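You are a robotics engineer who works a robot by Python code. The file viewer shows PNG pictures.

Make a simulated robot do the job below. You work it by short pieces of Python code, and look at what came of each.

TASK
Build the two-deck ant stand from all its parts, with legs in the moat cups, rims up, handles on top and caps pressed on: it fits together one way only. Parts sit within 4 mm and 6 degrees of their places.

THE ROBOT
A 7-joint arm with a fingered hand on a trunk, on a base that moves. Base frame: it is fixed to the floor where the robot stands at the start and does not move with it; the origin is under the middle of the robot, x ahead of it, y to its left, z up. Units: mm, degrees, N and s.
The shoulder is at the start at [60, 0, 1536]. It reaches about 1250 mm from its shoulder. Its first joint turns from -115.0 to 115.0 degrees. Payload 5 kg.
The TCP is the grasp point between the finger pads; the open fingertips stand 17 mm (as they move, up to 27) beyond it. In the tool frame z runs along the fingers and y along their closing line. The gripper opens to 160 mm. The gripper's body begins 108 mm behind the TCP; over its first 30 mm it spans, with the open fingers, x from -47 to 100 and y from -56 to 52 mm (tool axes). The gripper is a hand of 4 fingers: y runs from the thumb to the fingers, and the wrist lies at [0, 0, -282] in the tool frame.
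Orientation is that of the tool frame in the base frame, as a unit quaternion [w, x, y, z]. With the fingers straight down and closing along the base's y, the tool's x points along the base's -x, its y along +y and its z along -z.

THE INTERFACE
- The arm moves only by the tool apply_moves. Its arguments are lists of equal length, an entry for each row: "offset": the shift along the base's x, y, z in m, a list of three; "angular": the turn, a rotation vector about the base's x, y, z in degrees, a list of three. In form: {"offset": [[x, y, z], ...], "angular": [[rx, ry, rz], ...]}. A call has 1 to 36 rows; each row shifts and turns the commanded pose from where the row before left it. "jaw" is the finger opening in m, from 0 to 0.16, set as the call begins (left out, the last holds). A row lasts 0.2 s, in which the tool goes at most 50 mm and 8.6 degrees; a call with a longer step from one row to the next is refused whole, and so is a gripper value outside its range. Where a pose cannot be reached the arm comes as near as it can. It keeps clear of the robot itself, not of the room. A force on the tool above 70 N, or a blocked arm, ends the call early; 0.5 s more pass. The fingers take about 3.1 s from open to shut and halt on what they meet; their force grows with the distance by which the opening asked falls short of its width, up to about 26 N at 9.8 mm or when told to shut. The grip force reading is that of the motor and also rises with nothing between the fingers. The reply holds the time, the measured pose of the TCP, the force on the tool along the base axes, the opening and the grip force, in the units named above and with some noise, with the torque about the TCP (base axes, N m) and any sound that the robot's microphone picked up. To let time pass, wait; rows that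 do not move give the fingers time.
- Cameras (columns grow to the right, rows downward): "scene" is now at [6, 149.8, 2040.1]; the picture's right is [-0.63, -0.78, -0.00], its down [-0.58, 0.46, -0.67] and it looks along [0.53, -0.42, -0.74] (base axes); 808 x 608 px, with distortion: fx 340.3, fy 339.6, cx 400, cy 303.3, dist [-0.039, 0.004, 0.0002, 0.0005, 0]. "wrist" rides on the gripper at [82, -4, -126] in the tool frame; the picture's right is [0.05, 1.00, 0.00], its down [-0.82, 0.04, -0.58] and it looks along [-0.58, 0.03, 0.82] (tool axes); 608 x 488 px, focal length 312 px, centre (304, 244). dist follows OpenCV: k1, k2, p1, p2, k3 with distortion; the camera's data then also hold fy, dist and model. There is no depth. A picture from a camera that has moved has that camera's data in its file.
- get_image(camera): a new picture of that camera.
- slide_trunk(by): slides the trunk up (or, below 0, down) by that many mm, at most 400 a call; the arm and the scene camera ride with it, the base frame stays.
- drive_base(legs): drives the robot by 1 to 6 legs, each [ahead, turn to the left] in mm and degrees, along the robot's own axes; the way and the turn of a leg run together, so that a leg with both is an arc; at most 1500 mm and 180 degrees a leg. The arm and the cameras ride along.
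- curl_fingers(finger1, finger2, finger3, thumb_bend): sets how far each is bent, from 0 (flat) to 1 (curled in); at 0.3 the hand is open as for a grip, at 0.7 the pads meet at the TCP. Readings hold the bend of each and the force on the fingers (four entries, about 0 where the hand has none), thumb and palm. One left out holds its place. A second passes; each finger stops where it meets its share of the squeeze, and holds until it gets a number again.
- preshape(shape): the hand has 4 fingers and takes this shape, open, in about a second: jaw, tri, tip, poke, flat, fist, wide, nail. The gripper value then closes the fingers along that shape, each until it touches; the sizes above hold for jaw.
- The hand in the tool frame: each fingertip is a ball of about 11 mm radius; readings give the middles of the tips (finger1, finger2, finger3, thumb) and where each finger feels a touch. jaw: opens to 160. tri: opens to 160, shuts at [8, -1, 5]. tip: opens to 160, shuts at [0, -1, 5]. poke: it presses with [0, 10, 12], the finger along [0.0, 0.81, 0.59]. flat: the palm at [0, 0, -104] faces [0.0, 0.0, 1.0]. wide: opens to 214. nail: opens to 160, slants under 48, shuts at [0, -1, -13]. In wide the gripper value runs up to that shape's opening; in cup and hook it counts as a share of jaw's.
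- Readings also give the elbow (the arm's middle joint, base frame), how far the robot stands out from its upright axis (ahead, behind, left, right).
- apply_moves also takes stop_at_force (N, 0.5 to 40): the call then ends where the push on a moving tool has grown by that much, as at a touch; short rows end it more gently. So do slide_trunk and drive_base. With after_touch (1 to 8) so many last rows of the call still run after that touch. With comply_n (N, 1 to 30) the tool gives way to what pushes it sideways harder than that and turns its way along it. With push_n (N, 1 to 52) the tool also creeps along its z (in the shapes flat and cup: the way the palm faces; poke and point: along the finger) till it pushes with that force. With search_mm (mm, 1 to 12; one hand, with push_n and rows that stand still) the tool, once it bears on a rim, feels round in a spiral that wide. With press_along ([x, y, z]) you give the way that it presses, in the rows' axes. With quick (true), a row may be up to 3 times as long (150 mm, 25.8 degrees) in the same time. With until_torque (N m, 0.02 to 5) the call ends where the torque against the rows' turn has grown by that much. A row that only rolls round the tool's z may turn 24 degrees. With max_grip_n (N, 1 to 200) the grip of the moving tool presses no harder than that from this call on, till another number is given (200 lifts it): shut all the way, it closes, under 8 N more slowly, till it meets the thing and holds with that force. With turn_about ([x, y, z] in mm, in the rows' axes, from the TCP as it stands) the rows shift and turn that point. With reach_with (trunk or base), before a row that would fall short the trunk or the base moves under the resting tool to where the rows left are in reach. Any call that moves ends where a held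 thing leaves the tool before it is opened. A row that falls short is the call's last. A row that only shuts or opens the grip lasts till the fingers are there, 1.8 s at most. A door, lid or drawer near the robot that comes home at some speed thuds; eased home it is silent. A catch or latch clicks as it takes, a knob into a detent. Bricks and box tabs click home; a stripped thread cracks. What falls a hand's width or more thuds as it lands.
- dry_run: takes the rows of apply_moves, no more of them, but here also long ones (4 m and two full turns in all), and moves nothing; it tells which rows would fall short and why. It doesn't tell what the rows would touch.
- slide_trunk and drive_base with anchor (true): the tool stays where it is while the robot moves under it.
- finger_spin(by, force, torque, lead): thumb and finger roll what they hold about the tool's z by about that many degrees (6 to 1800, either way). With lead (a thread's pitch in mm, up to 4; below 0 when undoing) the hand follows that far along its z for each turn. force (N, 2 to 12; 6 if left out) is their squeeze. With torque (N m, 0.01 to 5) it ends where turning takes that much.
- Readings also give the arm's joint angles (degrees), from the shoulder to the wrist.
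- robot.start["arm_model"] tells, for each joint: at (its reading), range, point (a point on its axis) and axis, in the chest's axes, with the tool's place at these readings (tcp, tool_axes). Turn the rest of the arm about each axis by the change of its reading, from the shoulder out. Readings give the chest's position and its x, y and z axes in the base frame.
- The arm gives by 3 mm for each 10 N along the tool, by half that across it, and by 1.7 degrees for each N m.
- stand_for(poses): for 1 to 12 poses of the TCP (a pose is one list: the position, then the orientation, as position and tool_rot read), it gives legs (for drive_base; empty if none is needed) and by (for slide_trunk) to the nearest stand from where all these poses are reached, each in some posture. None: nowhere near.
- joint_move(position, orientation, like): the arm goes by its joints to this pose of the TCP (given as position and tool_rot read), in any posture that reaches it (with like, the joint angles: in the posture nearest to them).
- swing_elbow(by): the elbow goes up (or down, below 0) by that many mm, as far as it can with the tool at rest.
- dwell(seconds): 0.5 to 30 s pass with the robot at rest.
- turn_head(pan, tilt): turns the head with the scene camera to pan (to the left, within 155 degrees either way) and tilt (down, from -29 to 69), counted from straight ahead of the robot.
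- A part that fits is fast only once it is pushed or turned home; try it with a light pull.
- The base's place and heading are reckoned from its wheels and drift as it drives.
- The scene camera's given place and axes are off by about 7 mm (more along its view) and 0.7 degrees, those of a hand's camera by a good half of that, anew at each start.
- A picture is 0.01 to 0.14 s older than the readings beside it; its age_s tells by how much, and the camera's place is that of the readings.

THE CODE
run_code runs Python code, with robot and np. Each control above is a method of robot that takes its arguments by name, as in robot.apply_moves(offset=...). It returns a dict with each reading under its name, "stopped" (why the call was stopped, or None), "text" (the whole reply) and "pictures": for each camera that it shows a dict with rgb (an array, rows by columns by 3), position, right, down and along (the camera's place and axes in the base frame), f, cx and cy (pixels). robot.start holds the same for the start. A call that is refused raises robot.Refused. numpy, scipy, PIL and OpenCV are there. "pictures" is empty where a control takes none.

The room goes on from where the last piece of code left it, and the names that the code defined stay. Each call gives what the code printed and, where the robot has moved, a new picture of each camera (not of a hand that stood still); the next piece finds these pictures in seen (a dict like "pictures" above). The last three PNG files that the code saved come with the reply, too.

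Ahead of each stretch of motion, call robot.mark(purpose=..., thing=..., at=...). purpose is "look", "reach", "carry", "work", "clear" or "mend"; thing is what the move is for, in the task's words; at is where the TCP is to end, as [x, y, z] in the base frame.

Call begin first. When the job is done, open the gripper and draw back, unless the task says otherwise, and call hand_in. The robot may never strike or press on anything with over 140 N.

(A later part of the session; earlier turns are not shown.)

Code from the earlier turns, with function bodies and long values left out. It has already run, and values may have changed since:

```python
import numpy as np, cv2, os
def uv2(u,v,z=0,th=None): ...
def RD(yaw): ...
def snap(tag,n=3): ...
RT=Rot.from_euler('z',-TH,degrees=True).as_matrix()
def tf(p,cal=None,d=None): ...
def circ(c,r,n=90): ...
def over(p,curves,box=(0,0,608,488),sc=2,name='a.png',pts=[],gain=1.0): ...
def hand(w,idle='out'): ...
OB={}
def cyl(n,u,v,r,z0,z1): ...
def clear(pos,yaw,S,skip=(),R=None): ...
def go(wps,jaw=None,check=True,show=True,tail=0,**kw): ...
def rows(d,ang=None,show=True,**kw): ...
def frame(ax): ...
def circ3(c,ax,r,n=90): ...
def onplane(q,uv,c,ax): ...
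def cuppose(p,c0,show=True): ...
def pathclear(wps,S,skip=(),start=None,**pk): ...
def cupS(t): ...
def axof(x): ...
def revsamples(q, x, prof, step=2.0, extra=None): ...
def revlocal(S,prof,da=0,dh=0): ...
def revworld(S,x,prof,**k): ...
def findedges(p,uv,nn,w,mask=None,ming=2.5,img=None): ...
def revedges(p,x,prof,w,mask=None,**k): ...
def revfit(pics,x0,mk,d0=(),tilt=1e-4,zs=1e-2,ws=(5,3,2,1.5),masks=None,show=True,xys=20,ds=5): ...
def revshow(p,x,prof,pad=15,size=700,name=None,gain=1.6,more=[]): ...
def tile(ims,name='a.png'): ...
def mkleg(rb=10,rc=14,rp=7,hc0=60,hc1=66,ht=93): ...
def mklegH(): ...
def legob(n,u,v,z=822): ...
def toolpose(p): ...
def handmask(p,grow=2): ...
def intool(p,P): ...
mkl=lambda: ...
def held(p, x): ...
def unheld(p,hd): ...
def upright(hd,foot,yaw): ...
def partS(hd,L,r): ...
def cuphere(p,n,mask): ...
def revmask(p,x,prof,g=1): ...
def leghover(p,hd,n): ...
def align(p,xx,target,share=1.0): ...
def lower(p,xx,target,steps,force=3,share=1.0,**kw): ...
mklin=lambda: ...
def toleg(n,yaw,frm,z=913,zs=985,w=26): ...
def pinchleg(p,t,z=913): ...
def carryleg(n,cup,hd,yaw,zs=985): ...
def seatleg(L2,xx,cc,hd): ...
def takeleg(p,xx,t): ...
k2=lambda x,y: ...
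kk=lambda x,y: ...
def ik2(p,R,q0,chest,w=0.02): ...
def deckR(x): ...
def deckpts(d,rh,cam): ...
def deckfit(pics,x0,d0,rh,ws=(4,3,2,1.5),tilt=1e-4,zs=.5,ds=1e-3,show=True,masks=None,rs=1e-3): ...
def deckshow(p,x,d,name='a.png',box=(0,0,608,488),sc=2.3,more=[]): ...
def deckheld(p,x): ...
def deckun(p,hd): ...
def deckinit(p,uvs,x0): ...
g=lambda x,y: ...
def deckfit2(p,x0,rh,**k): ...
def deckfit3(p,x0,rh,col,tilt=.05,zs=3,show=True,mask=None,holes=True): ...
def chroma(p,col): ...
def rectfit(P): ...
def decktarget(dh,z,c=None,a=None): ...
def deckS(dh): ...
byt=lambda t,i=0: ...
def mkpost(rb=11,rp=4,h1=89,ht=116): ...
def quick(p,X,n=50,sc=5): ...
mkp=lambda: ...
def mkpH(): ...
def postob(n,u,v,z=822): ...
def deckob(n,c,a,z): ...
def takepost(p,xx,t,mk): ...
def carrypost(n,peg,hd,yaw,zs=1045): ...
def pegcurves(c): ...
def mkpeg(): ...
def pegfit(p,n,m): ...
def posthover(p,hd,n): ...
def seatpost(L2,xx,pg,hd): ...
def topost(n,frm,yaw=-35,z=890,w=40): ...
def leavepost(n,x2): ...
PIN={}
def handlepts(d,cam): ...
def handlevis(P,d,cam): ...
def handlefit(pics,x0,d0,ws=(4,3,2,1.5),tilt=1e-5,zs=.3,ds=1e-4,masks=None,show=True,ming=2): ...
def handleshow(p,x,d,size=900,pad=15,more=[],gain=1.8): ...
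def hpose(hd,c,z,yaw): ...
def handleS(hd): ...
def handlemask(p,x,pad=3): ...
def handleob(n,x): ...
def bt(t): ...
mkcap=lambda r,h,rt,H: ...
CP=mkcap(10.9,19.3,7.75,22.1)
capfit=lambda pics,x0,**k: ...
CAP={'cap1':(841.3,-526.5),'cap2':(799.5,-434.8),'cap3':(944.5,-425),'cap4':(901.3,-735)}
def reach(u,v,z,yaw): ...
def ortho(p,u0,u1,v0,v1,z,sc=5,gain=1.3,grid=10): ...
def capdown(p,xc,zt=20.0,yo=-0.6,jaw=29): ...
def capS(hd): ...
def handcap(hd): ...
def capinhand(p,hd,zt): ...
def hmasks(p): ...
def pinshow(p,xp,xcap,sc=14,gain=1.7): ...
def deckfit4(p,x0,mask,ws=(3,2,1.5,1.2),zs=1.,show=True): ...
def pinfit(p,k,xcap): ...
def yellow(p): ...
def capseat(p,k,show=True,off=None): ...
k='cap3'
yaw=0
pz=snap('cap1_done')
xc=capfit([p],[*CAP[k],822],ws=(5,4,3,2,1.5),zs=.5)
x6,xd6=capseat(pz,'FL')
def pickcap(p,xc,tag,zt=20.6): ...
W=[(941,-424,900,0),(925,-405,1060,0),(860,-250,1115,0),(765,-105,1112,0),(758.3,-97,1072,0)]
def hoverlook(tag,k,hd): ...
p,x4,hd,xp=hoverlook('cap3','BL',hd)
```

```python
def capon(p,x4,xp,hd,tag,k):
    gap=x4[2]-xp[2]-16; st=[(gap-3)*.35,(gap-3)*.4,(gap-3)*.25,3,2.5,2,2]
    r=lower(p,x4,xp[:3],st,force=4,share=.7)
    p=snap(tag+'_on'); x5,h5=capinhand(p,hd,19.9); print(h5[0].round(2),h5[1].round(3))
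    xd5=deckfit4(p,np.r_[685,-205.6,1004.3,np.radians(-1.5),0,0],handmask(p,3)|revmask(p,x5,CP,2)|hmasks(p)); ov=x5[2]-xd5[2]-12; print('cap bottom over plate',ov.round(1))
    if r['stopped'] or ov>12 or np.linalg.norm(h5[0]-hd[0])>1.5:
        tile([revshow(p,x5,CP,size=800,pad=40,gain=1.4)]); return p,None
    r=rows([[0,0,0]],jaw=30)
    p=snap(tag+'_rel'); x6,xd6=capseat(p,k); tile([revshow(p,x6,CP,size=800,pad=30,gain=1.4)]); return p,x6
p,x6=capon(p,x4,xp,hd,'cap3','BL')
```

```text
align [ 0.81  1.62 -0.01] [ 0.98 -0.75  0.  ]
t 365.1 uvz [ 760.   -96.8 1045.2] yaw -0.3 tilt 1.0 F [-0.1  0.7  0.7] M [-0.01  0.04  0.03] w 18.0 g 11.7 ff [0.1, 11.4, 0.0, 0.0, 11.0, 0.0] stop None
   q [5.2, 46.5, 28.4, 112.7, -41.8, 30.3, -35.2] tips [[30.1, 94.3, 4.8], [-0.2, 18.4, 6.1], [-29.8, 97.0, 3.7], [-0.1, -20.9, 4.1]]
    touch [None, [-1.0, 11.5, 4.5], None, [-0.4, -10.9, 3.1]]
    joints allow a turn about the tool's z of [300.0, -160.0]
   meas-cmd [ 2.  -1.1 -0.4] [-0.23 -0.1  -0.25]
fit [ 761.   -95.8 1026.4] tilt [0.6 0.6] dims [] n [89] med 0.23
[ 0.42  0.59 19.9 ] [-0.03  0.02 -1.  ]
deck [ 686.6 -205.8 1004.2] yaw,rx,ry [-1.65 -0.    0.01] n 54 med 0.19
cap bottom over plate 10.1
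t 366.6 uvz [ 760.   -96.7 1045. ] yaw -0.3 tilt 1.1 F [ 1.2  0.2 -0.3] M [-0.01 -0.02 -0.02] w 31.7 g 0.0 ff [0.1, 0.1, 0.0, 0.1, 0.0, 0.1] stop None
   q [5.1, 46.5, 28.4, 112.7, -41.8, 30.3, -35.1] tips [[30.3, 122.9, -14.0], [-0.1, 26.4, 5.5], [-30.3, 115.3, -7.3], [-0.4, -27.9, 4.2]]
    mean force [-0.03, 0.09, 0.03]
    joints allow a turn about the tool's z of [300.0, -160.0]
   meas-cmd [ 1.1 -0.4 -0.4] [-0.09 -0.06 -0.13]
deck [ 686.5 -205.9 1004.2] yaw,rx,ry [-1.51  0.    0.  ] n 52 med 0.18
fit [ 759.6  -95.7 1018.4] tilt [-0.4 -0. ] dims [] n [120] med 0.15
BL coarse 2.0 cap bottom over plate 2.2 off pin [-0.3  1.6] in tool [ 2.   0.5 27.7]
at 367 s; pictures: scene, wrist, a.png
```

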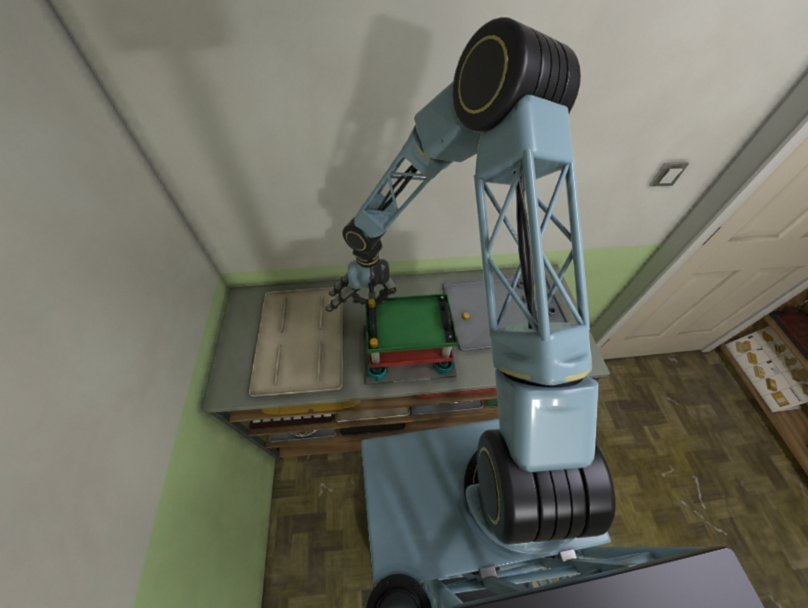

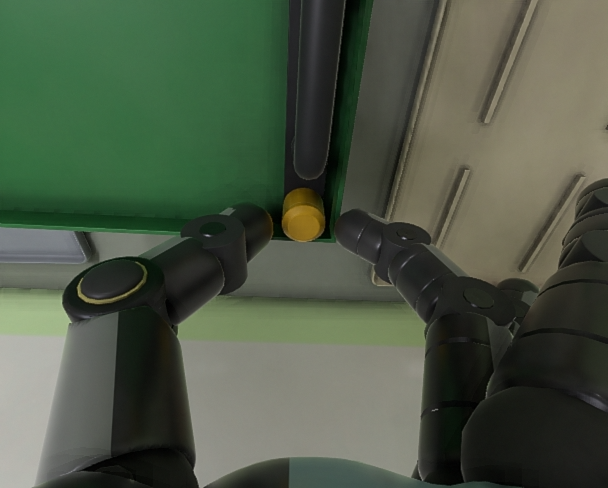

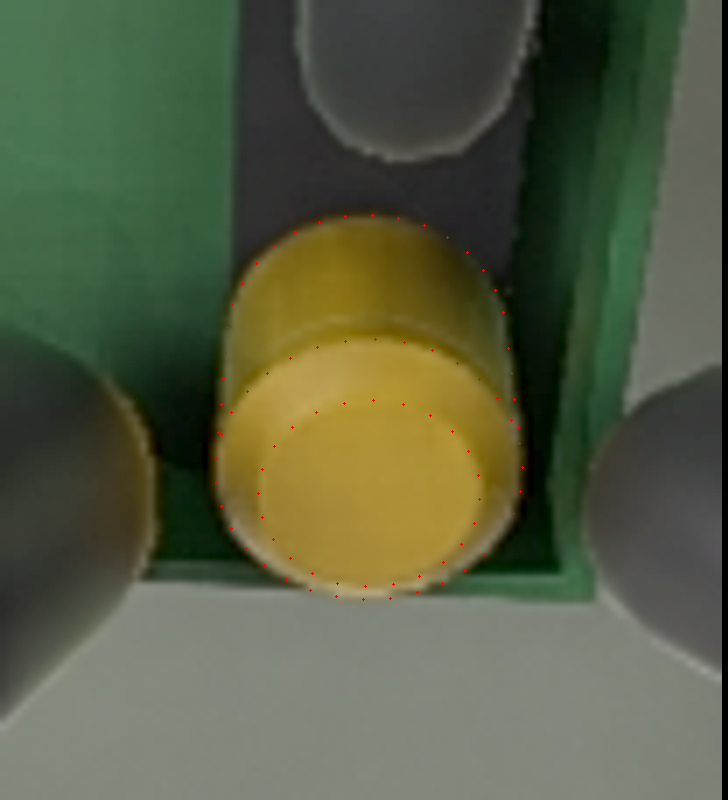

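```python
def cappress(p,x6,tag):
    X,R=toolpose(p); e=held(p,x6)[0]; D=x6[:3]+[0,0,22.1]-R@np.array([0.2,0.8,24.0])-X; print('move',D.round(1))
    robot.mark(purpose='work',thing='cap',at=uv2(*(X+D-[0,0,7])).tolist())
    rows([[0,0,D[2]/2],[D[0],D[1],D[2]/2]],show=False)
    rows([[0,0,0]],jaw=0,max_grip_n=15,show=False)
    pa=snap(tag+'_prepress')
    r=rows([[0,0,0]]*8,push_n=20); print('heard:',r.get('heard'))
    p=snap(tag+'_press')
    tile([over(pa,[],box=(240,160,360,290),sc=5,name=None,gain=1.4),over(p,[],box=(240,160,360,290),sc=5,name=None,gain=1.4)]); return r
r=cappress(p,x6,'cap3')
```

```text
move [-1.8 -0.2 18.4]
t 371.3 uvz [ 757.7  -94.9 1055.5] yaw -0.4 tilt 1.2 F [ 0.1  1.  18.6] M [ 0.12  0.06 -0.02] w 0.0 g 15.1 ff [0.1, 0.0, 0.1, 0.0, 0.1, 0.0] stop None
   q [5.7, 45.6, 29.2, 112.9, -41.0, 30.9, -35.9] tips [[29.7, 95.4, 4.0], [-0.4, 6.9, 3.0], [-30.3, 95.1, 3.9], [0.6, -8.9, 3.4]]
    mean force [-0.11, 1.48, 14.51]
    joints allow a turn about the tool's z of [300.0, -160.0]
    heard snap
heard: snap
at 371 s; pictures: scene, wrist, a.png
```

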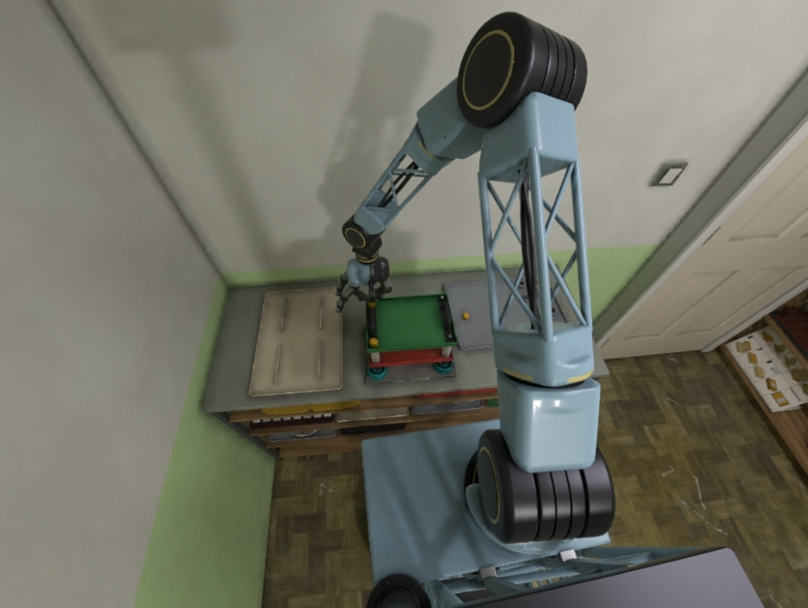

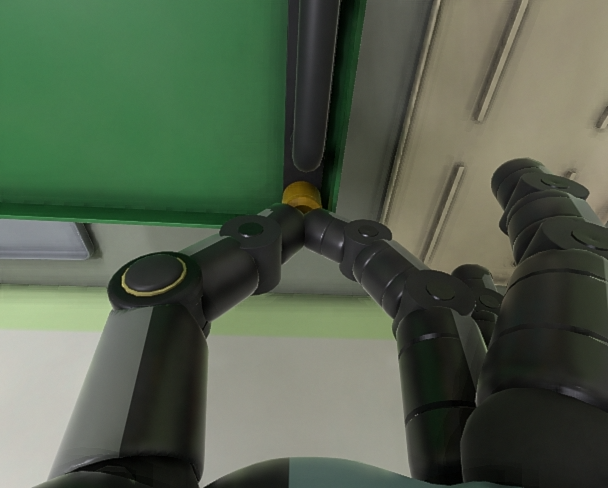

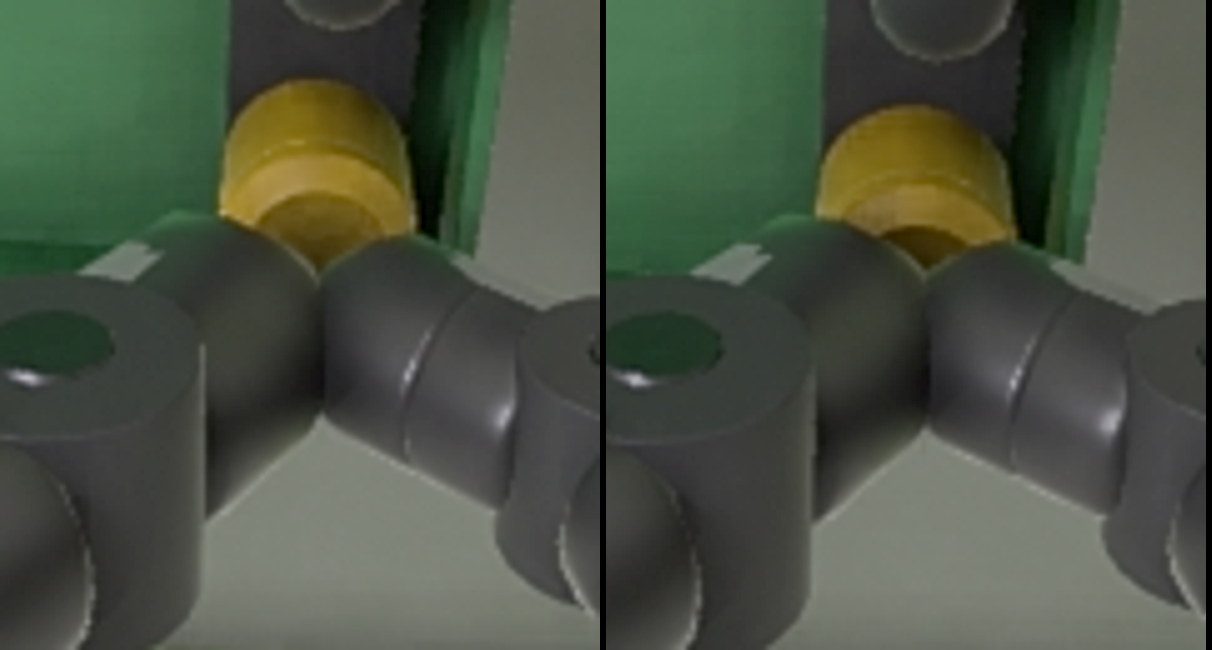

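```python
cyl('capBL',758.5,-96.6,11,1016,1039)
k='cap2'
for yaw in(-130,-140,-150,-160,-180): print(yaw,clear((*CAP[k],842.5),yaw,hand(30,'both'),skip=(k,'tray')),min(clear((*CAP[k],842.5+dz),yaw,hand(30,'both'),skip=(k,'tray')) for dz in range(0,260,10)),clear((*CAP[k],842.5),yaw,hand(30,'both'),skip=(k,)))
yaw=-145
W=[(758,-96,1075,0),(760,-110,1122,-5),(808,-440,1120,-125),(*CAP[k],1000,yaw),(*CAP[k],880,yaw)]
pathclear(W,hand(30,'both'),blend=30,skip=('capBL','pinBL'))
```

```text
-130 (40.8, 'cBR') (32.8, 'green') (20.2, 'tray')
-140 (34.2, 'cBR') (32.4, 'green') (16.8, 'tray')
-150 (28.9, 'red') (25.8, 'green') (14.0, 'tray')
-160 (24.9, 'red') (21.7, 'green') (11.9, 'tray')
-180 (30.1, 'red') (27.6, 'green') (10.2, 'tray')
rows 24 clearance (20.6, 'green', [758.0, -96.0, 1061.0])
at 371 s; pictures: none, as the robot has not moved
```

```python
yaw=-140
W=[(758,-98,1085,0),(760,-115,1122,-8),(810,-445,1120,-118),(*CAP[k],1000,yaw),(*CAP[k],880,yaw)]
pathclear(W,hand(30,'both'),blend=30,skip=('capBL','pinBL'))
robot.mark(purpose='reach',thing='cap',at=uv2(*CAP[k],842.8).tolist())
r=rows([[0,0,5],[0,0,10]],show=False)
r=go(W,jaw=29,blend=30)
p=snap('cap2_above'); xc=capfit([p],[*CAP[k],822],ws=(5,4,3,2,1.5),zs=.5); print(held(p,xc)[0].round(2))
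tile([revshow(p,xc,CP,size=500,pad=30,gain=1.2)])
```

```text
rows 23 clearance (20.6, 'green', [758.0, -96.0, 1061.0])
t 377.2 uvz [ 800.2 -432.4  881.1] yaw -139.9 tilt 0.4 F [-0.  -0.5  0.6] M [0.   0.05 0.02] w 28.5 g 0.0 ff [0.0, 0.1, 0.1, 0.0, 0.0, 0.0] stop None
   q [13.9, 60.9, -0.4, 103.1, 1.9, 15.8, 35.6] tips [[30.0, 125.1, -14.9], [-0.6, 25.0, 5.8], [-30.0, 125.4, -14.9], [-0.2, -26.7, 4.0]]
    joints allow a turn about the tool's z of [190.0, -260.0]
   meas-cmd [0.8 2.7 0.9] [ 0.07 -0.26  0.18]
fit [ 798.5 -434.9  820.2] tilt [-0.  0.] dims [] n [124] med 0.13
[-3.7   0.98 60.46]
at 377 s; pictures: scene, wrist, a.png
```

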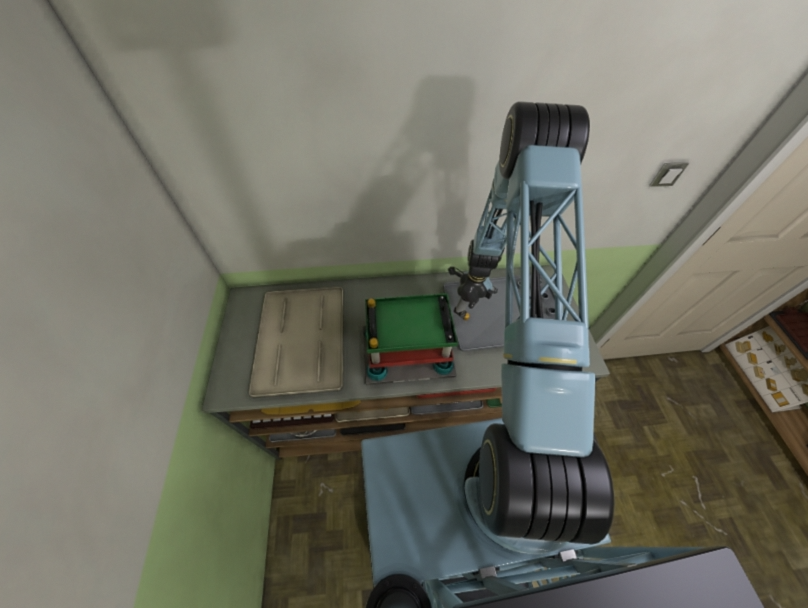

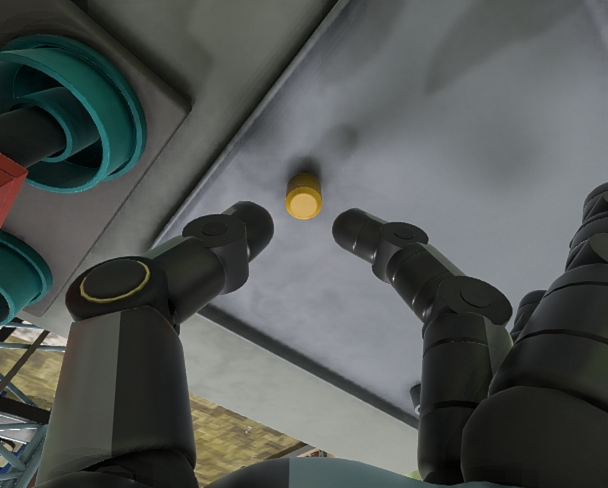

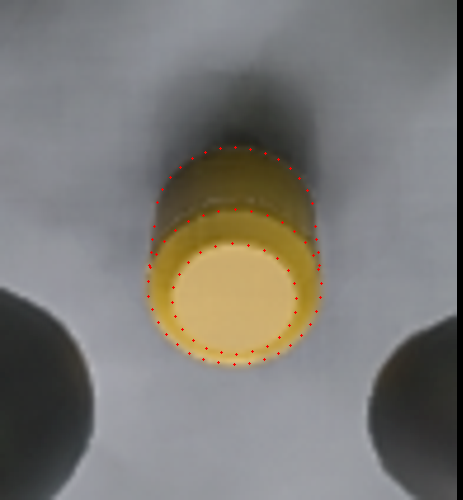

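```python
xc=capfit([p],[*xc[:2],821.7],ws=(3,2,1.5),zs=.005); print(held(p,xc)[0].round(2))
p,x3,hd=pickcap(p,xc,'cap2',zt=20.9)
```

```text
fit [ 799.  -434.4  821.7] tilt [-0.  0.] dims [] n [124] med 0.14
[-2.98  0.97 58.97]
move [ -1.11  -3.07 -38.08]
t 378.4 uvz [ 799.3 -436.   843.2] yaw -139.9 tilt 0.4 F [ 0.3 -0.8 -0.3] M [0.02 0.01 0.  ] w 28.5 g 0.1 ff [0.1, 0.0, 0.1, 0.0, 0.0, 0.1] stop None
   q [14.3, 64.9, -0.3, 100.9, 2.0, 13.9, 35.2] tips [[30.0, 125.1, -14.9], [-0.6, 25.0, 5.8], [-30.0, 125.4, -14.9], [-0.2, -26.7, 4.0]]
    joints allow a turn about the tool's z of [190.0, -260.0]
   meas-cmd [0.3 1.1 1.3] [ 0.11 -0.17  0.05]
fit [ 798.1 -434.4  821.8] tilt [-0.  0.] dims [] n [124] med 0.15
in tool [-0.44 -0.94 22.35]
at 378 s; pictures: scene, wrist, a.png
```

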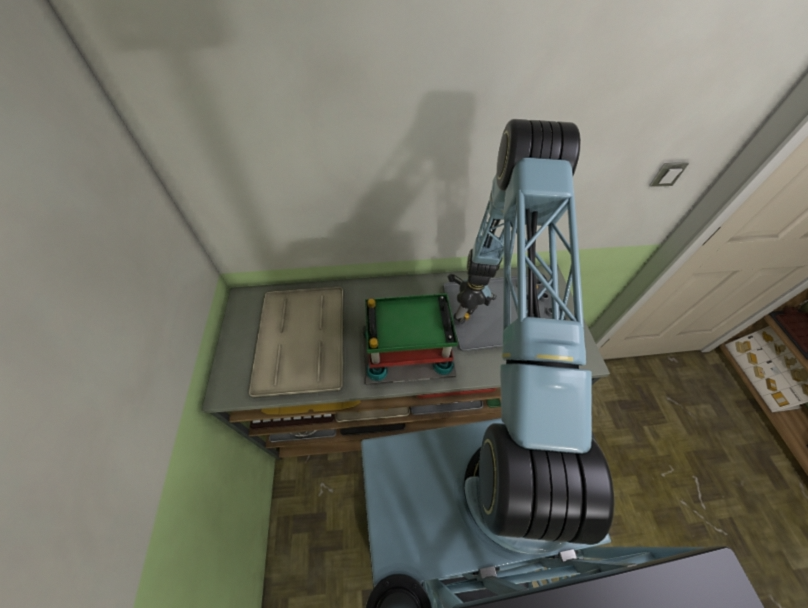

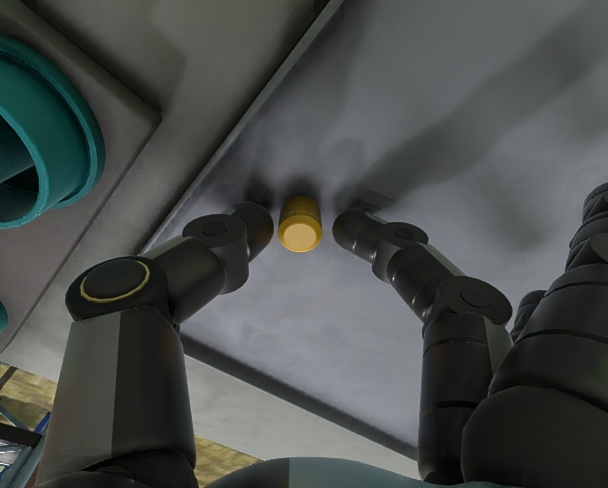

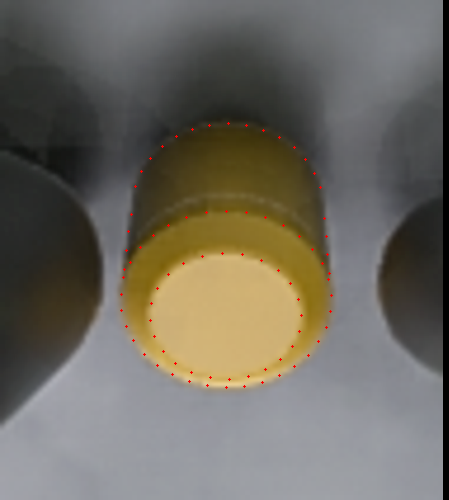

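```python
x2=x3
r=rows([[0,0,-1.1]]+[[0,0,0]]*5,jaw=0,max_grip_n=12)
p=snap('cap2_grip'); x3,hd=capinhand(p,held(p,x2),20.2); print(hd[0].round(2),hd[1].round(3))
tile([revshow(p,x3,CP,size=500,pad=25,gain=1.2)])
OB.pop('cap2',None)
W=[(799,-436,900,-140),(795,-440,1075,-145),(730,-385,1118,-165),(618,-318,1112,-180),(612.3,-314,1072,-180)]
pathclear(W,handcap(hd),blend=35,skip=('tray',))
```

```text
t 380.1 uvz [ 798.8 -435.4  842.4] yaw -139.9 tilt 0.1 F [-1.6 -0.3  3.2] M [0.07 0.08 0.02] w 16.7 g 12.2 ff [0.0, 11.0, 0.0, 0.0, 13.7, 0.0] stop None
   q [13.9, 65.0, -0.7, 100.8, 2.1, 14.1, 35.4] tips [[30.1, 106.8, -2.2], [0.1, 18.4, 5.3], [-30.0, 107.6, -1.4], [-0.6, -19.7, 3.9]]
    mean force [-0.57, 1.08, 3.39]
    touch [None, [0.4, 11.4, 4.6], None, [1.0, -13.0, 4.9]]
    joints allow a turn about the tool's z of [190.0, -260.0]
   meas-cmd [0.2 0.1 0.9] [-0.3   0.15  0.11]
fit [ 799.9 -435.   822.9] tilt [ 3.4 -3.5] dims [] n [87] med 0.17
[ 1.09 -0.84 20.21] [ 0.    0.09 -1.  ]
rows 14 clearance (16.0, 'hR', [613.0, -314.0, 1076.0])
at 380 s; pictures: scene, wrist, a.png
```

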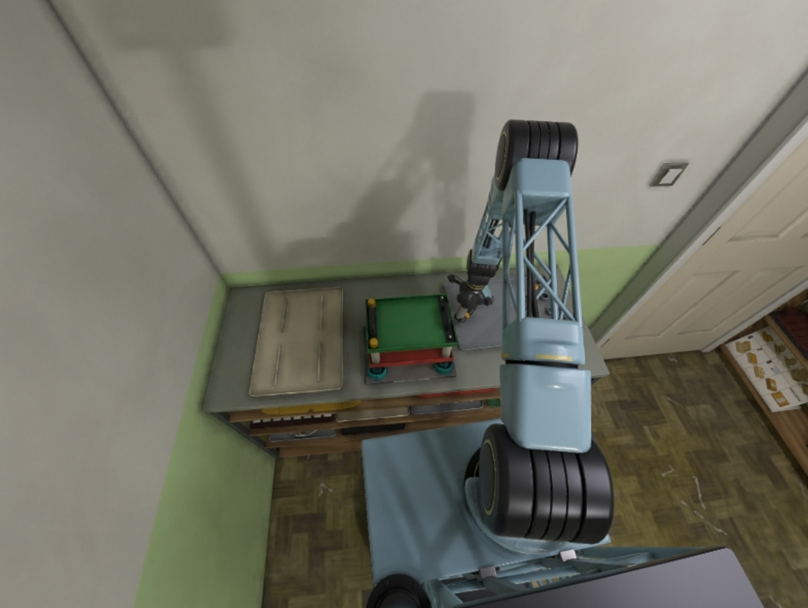

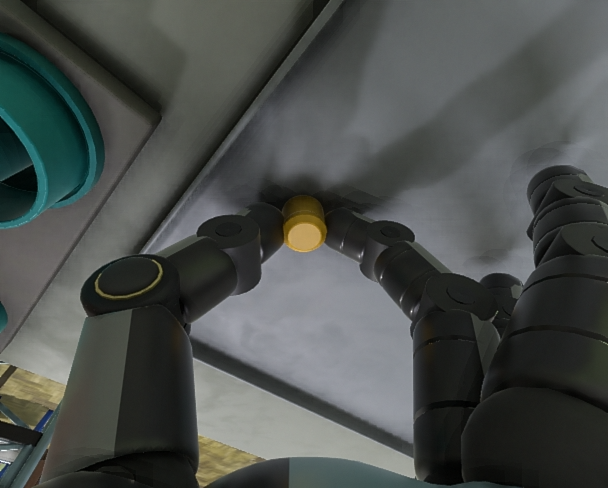

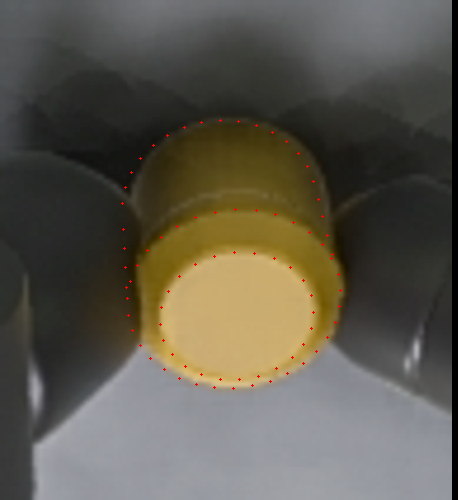

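```python
robot.mark(purpose='carry',thing='cap',at=uv2(*PIN['FR'][:2],1043).tolist())
r=go(W,blend=35)
p,x4,hd,xp=hoverlook('cap2','FR',hd)
tile([pinshow(p,xp,x4,sc=11),revshow(p,x4,CP,size=680,pad=15,gain=1.4)])
```

```text
t 383.4 uvz [ 612.3 -312.4 1071.9] yaw 180.2 tilt 0.2 F [-0.1  0.3  0.4] M [-0.02 -0.03 -0.01] w 16.5 g 12.0 ff [0.0, 11.1, 0.0, 0.1, 11.1, 0.0] stop None
   q [-2.8, 30.9, -7.3, 137.7, 17.1, 12.4, 71.5] tips [[30.4, 93.7, 5.1], [0.1, 18.4, 5.3], [-30.6, 96.9, 4.2], [-0.6, -19.7, 3.9]]
    touch [None, [0.1, 10.9, 5.2], None, [0.6, -10.1, 2.2]]
    joints allow a turn about the tool's z of [150.0, -330.0]
   meas-cmd [0.1 1.9 0.2] [-0.05  0.34  0.17]
fit [ 614.3 -312.  1052.5] tilt [-0.8 -2.3] dims [] n [85] med 0.23
[ 1.93  0.34 19.9 ] [-0.02  0.04 -1.  ]
deck [ 685.2 -206.6 1004.7] yaw,rx,ry [-1.48 -0.   -0.  ] n 66 med 0.11
deck hole [ 612.4 -314.8 1016.7]
fit [ 613.3 -312.1 1016.7] tilt [-0.  0.] dims [] n [14] med 0.08
offset [-1.1 -0.1] gap 19.9
at 383 s; pictures: scene, wrist, a.png
```

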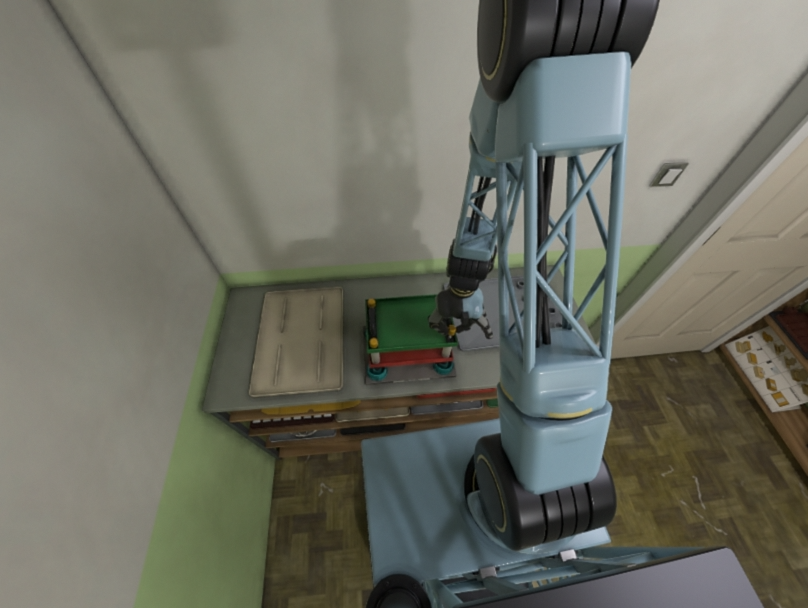

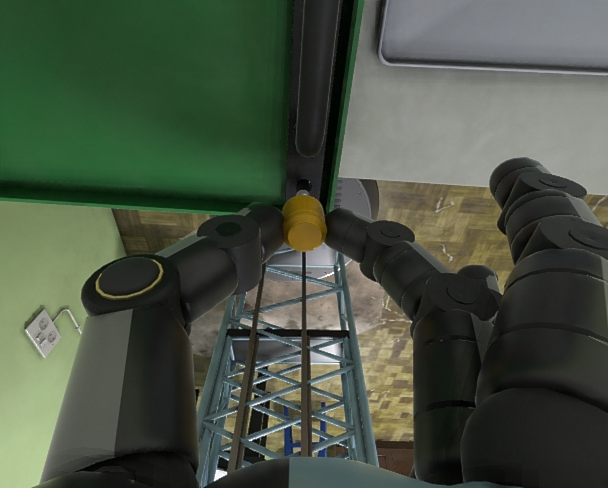

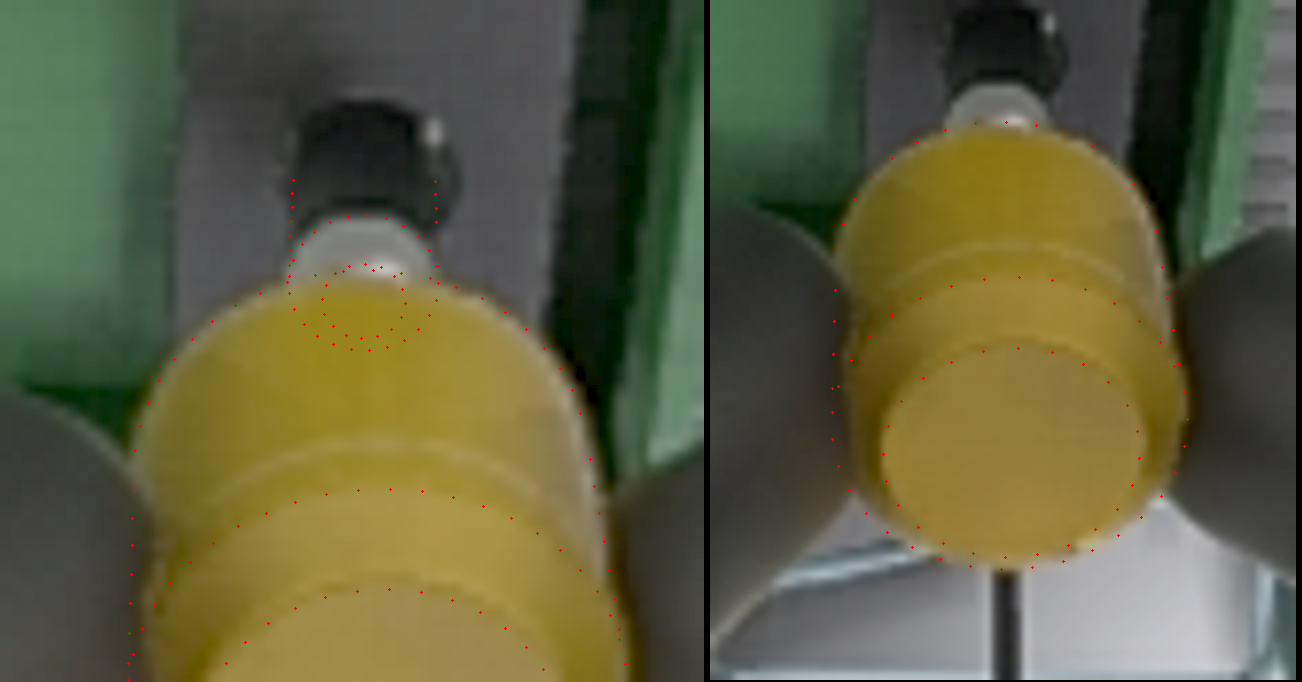

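```python
p,x6=capon(p,x4,xp,hd,'cap2','FR')
```

```text
align [-0.88  0.47 -0.  ] [-1.6   0.55  0.  ]
t 385.2 uvz [ 611.1 -312.1 1044.8] yaw 180.3 tilt 1.7 F [-0.3  1.1  0.5] M [ 0.   -0.03 -0.01] w 16.4 g 12.3 ff [0.0, 11.0, 0.1, 0.1, 11.2, 0.0] stop None
   q [-3.9, 34.6, -7.4, 137.6, 17.4, 8.9, 72.2] tips [[30.4, 93.7, 5.1], [0.1, 18.4, 5.3], [-30.6, 96.9, 4.2], [-0.6, -19.7, 3.9]]
    touch [None, [0.4, 11.0, 4.8], None, [-0.1, -10.0, 2.3]]
    joints allow a turn about the tool's z of [150.0, -330.0]
   meas-cmd [-0.4  0.6 -0.6] [ 0.08 -0.23  0.14]
fit [ 613.  -312.6 1025.5] tilt [-1.2 -1. ] dims [] n [84] med 0.23
[ 2.2   0.24 19.9 ] [-0.03  0.04 -1.  ]
deck [ 685.3 -206.9 1004.3] yaw,rx,ry [-1.67  0.   -0.01] n 49 med 0.15
cap bottom over plate 9.3
t 386.9 uvz [ 610.7 -312.2 1045. ] yaw 180.3 tilt 1.7 F [-0.5 -0.7 -0.6] M [-0.02 -0.03 -0.02] w 29.3 g 0.1 ff [0.1, 0.0, 0.0, 0.1, 0.0, 0.1] stop None
   q [-3.9, 34.6, -7.5, 137.6, 17.4, 8.9, 72.2] tips [[29.6, 122.9, -13.9], [0.4, 25.3, 5.6], [-30.5, 123.4, -12.8], [0.1, -27.7, 4.1]]
    mean force [0.13, 0.08, 0.03]
    joints allow a turn about the tool's z of [150.0, -330.0]
   meas-cmd [-0.6  0.2 -0.1] [ 0.04 -0.11  0.06]
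deck [ 685.4 -206.8 1004.3] yaw,rx,ry [-1.67 -0.01 -0.  ] n 48 med 0.16
fit [ 614.1 -312.1 1018.3] tilt [-0. -0.] dims [] n [123] med 0.17
FR coarse -1.0 cap bottom over plate 2.0 off pin [1.4 2.1] in tool [ 3.8 -0.6 27.3]
at 387 s; pictures: scene, wrist, a.png
```

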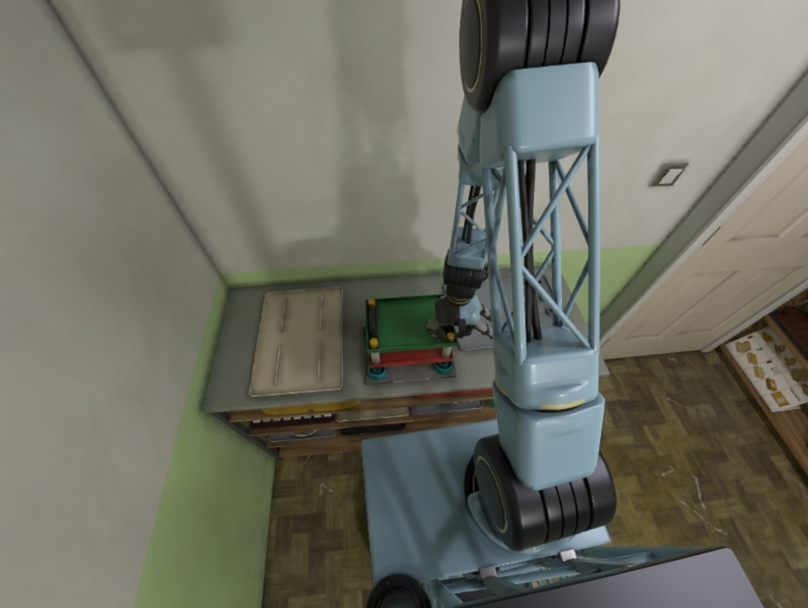

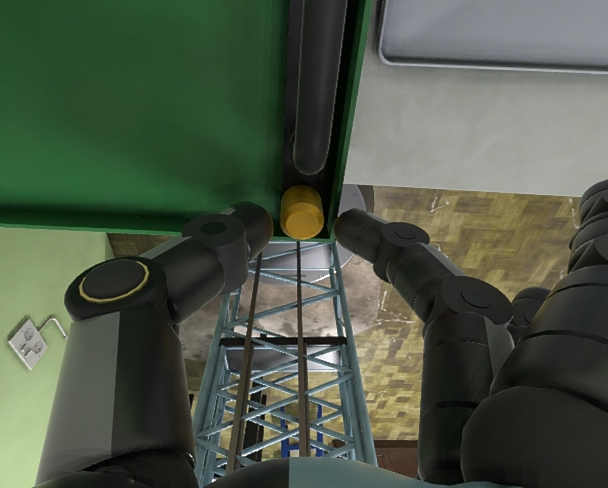

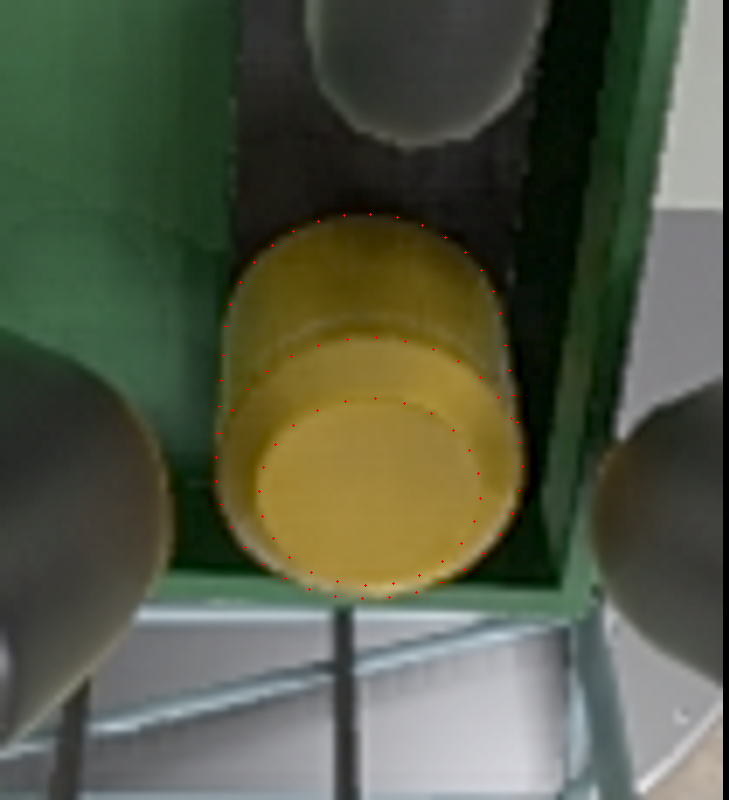

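```python
x7=x6.copy(); x7[0]-=1.0
r=cappress(p,x7,'cap2')
```

```text
move [ 2.5  1.3 18.7]
t 391.6 uvz [ 613.3 -313.  1056.6] yaw 180.0 tilt 1.7 F [ 0.4 -0.3 17.7] M [-0.07 -0.08  0.  ] w 0.0 g 13.1 ff [0.0, 0.0, 0.0, 0.0, 0.0, 0.0] stop None
   q [-5.0, 33.3, -8.7, 137.5, 17.4, 10.3, 72.3] tips [[29.9, 106.3, -0.9], [0.0, 5.5, 5.2], [-30.4, 105.4, -0.1], [0.3, -11.4, 3.9]]
    mean force [-0.33, -0.36, 15.51]
    joints allow a turn about the tool's z of [150.0, -330.0]
    heard snap
heard: snap
at 392 s; pictures: scene, wrist, a.png
```

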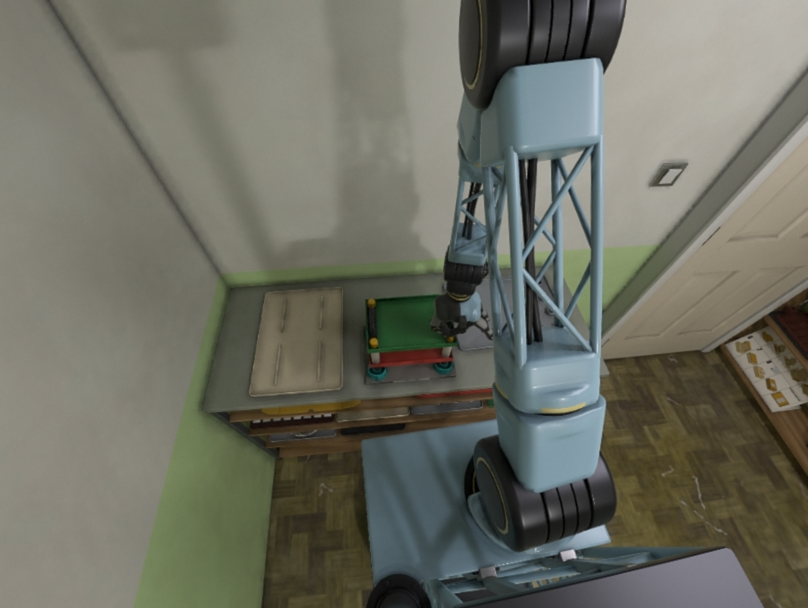

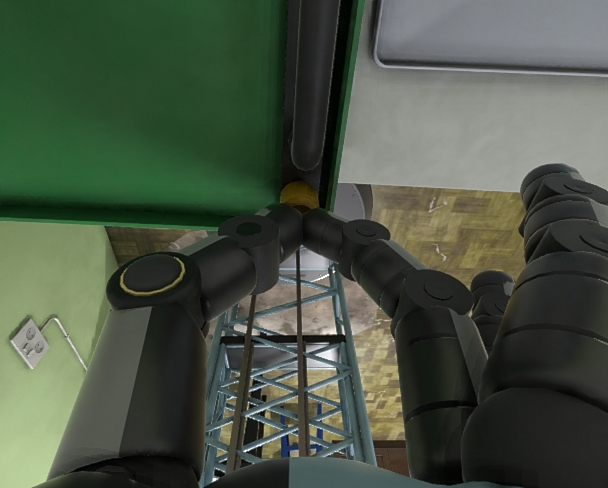

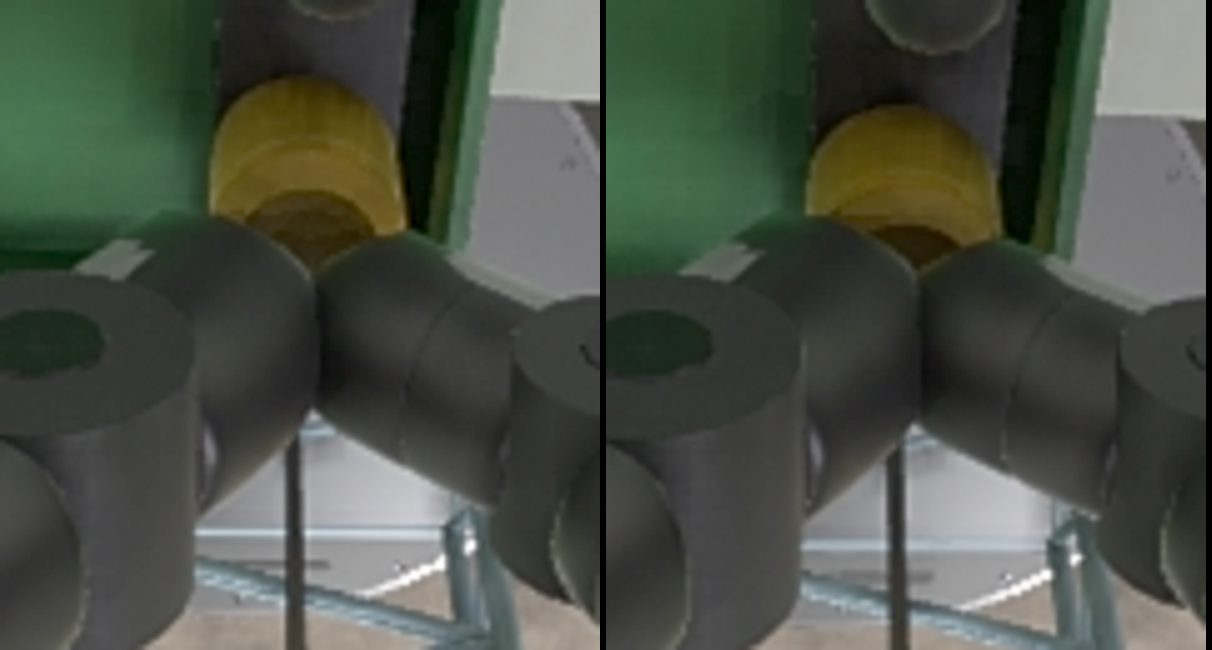

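```python
cyl('capFR',612.8,-312.8,11,1016,1039)
k='cap4'
for yaw in(-215,-220,-225,-230): print(yaw,clear((*CAP[k],843),yaw,handcap(hd)[:-3],skip=(k,)),clear((*CAP[k],843),yaw,hand(28,'out'),skip=(k,)))
yaw=-225
W=[(613,-315,1085,-180),(622,-345,1112,-183),(860,-680,1050,-220),(*CAP[k],960,yaw),(*CAP[k],878,yaw)]
pathclear(W,hand(30,'both'),blend=30,skip=('capFR','pinFR'),start=(613,-313,1068,-180))
robot.mark(purpose='reach',thing='cap',at=uv2(*CAP[k],843).tolist())
r=rows([[0,0,5],[0,0,10]],show=False)
r=go(W,jaw=28,blend=30)
p=snap('cap4_above'); xc=capfit([p],[*CAP[k],822],ws=(5,4,3,2,1.5),zs=.3); print(held(p,xc)[0].round(2))
tile([over(p,[circ((h[0][0],h[0][1],842),h[0][2],40) for k_,h in OB.items() if k_.startswith('hold')]+[revworld(revsamples(tf(p),xc,CP,3),xc,CP)],box=(170,90,450,330),sc=3.6,name=None,gain=1.3)])
```

```text
-215 (-5.0, 'tray') (-2.1, 'holdL3')
-220 (-2.4, 'tray') (-0.7, 'holdL3')
-225 (2.9, 'holdL3') (0.9, 'holdL3')
-230 (2.6, 'holdP2') (0.6, 'holdP2')
rows 17 clearance (20.8, 'cap4', [901.0, -735.0, 878.0])
t 396.4 uvz [ 901.7 -736.3  881.4] yaw 134.9 tilt 0.1 F [-0.  -0.4  0.1] M [0.02 0.03 0.02] w 29.3 g 0.0 ff [0.0, 0.0, 0.0, 0.0, 0.0, 0.0] stop None
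   q [23.5, 77.2, -19.6, 61.8, 27.3, 45.3, 89.0] tips [[30.5, 122.3, -13.2], [1.2, 24.0, 5.7], [-30.0, 119.5, -10.2], [0.0, -27.2, 3.9]]
    joints allow a turn about the tool's z of [100.0, -300.0]
   meas-cmd [ 0.1 -1.   2.8] [ 0.04  0.18 -0.15]
fit [ 900.1 -735.9  822. ] tilt [-0. -0.] dims [] n [114] med 0.16
[-0.31  0.66 58.15]
at 396 s; pictures: scene, wrist, a.png
```

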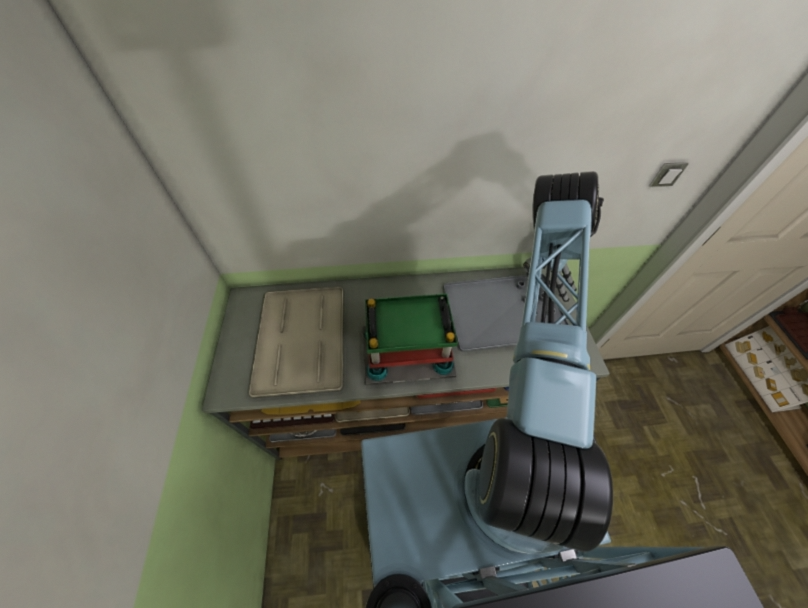

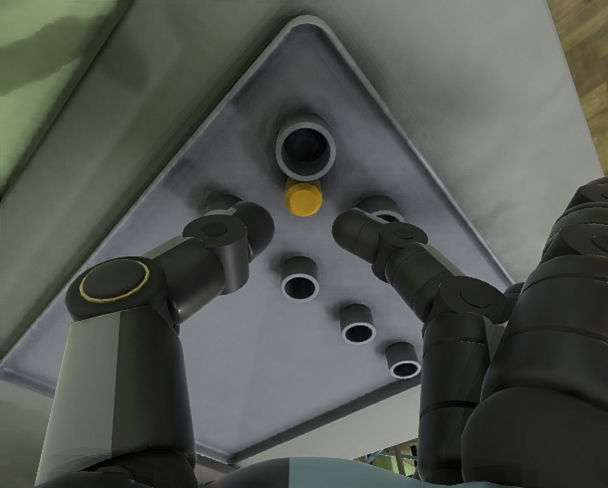

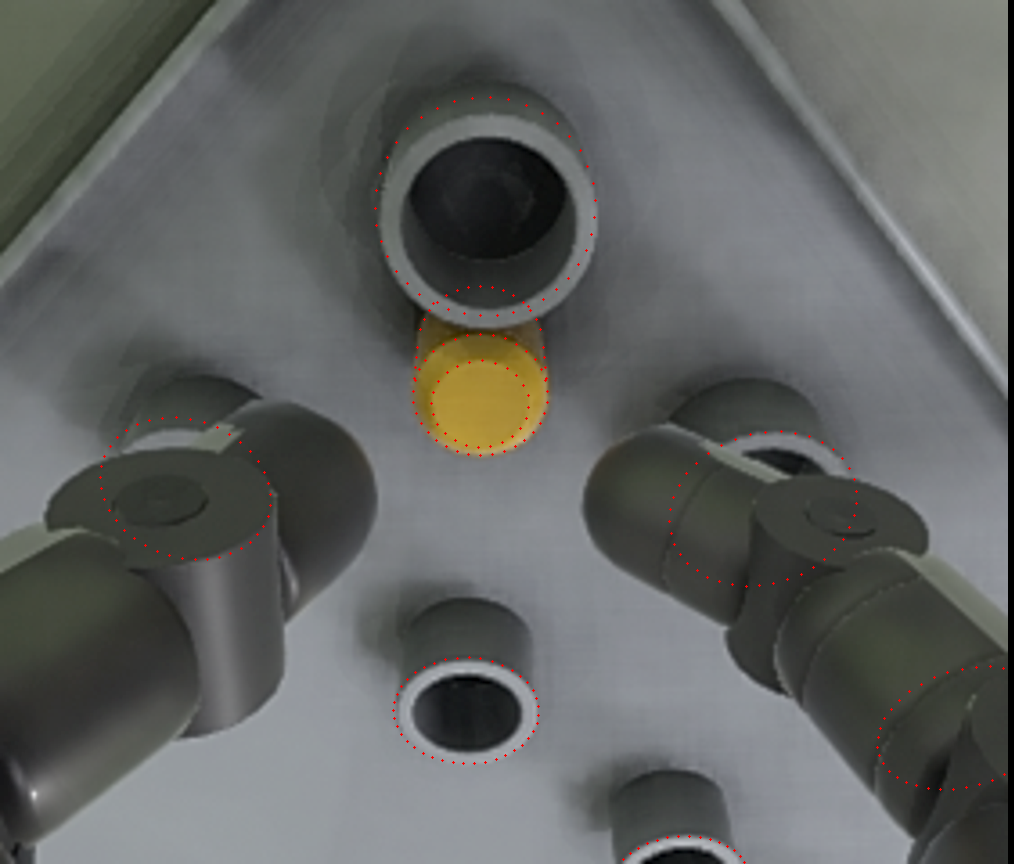

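```python
m=handmask(p,2)|revmask(p,xc,CP,0)&~revmask(p,np.r_[920.5,-755.5,822,0,0],[(16,0,20)],0)
ims=[];HF={}
for n,c,r_ in(('holdP3',(920.5,-755.5),16),('holdL3',(919.5,-685.5),14),('holdP2',(850.5,-756.5),16),('holdL2',(850.5,-686.5),14)):
    pr=[(r_,0,20,'stb')]; x_=revfit([p],[*c,822],lambda:pr,(),ws=(3,2,1.5),zs=.005,masks=[m])[0]; HF[n]=x_; ims.append(revshow(p,x_,pr,size=380,pad=8,gain=1.4)); OB[n]=[(x_[0],x_[1],r_,822,842)]
tile(ims)
for yaw in(-220,-222.5,-225,-227.5,-230):
    Rm=RT@RD(yaw).as_matrix(); pos=np.r_[xc[:2],843]-Rm@[0,-.6,0]; out=[]
    S=hand(28,'out')
    for n in HF: out.append(clear(pos,yaw,S,skip=[k_ for k_ in OB if k_!=n])[0])
    print(yaw,out)
print({n:intool(p,x_[:3][None]).round(1) for n,x_ in HF.items()}, intool(p,xc[None,:3]).round(1))
```

```text
fit [ 920.1 -755.8  822. ] tilt [-0.  0.] dims [] n [115] med 0.15
fit [ 919.4 -685.9  822. ] tilt [-0. -0.] dims [] n [41] med 0.14
fit [ 851.1 -756.5  822. ] tilt [-0.  0.] dims [] n [54] med 0.07
fit [ 850.5 -686.7  822. ] tilt [-0. -0.] dims [] n [110] med 0.14
-220 [9.3, 1.9, 3.1, 46.7]
-222.5 [10.1, 2.7, 2.0, 47.8]
-225 [10.6, 3.6, 1.0, 48.9]
-227.5 [9.7, 4.5, 0.0, 48.5]
-230 [8.9, 5.5, -0.8, 47.5]
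Traceback (most recent call last):
  File "code153", line 11, in <module>
    print({n:intool(p,x_[:3][None]).round(1) for n,x_ in HF.items()}, intool(p,xc[None,:3]).round(1))
             ~~~~~~^^^^^^^^^^^^^^^^
  File "code41", line 24, in intool
    def intool(p,P): X,R=toolpose(p); return R.T@(np.array(P)-X)
                                             ~~~^^~~~~~~~~~~~~~~
ValueError: matmul: Input operand 1 has a mismatch in its core dimension 0, with gufunc signature (n?,k),(k,m?)->(n?,m?) (size 1 is different from 3)
at 396 s; pictures: a.png
```

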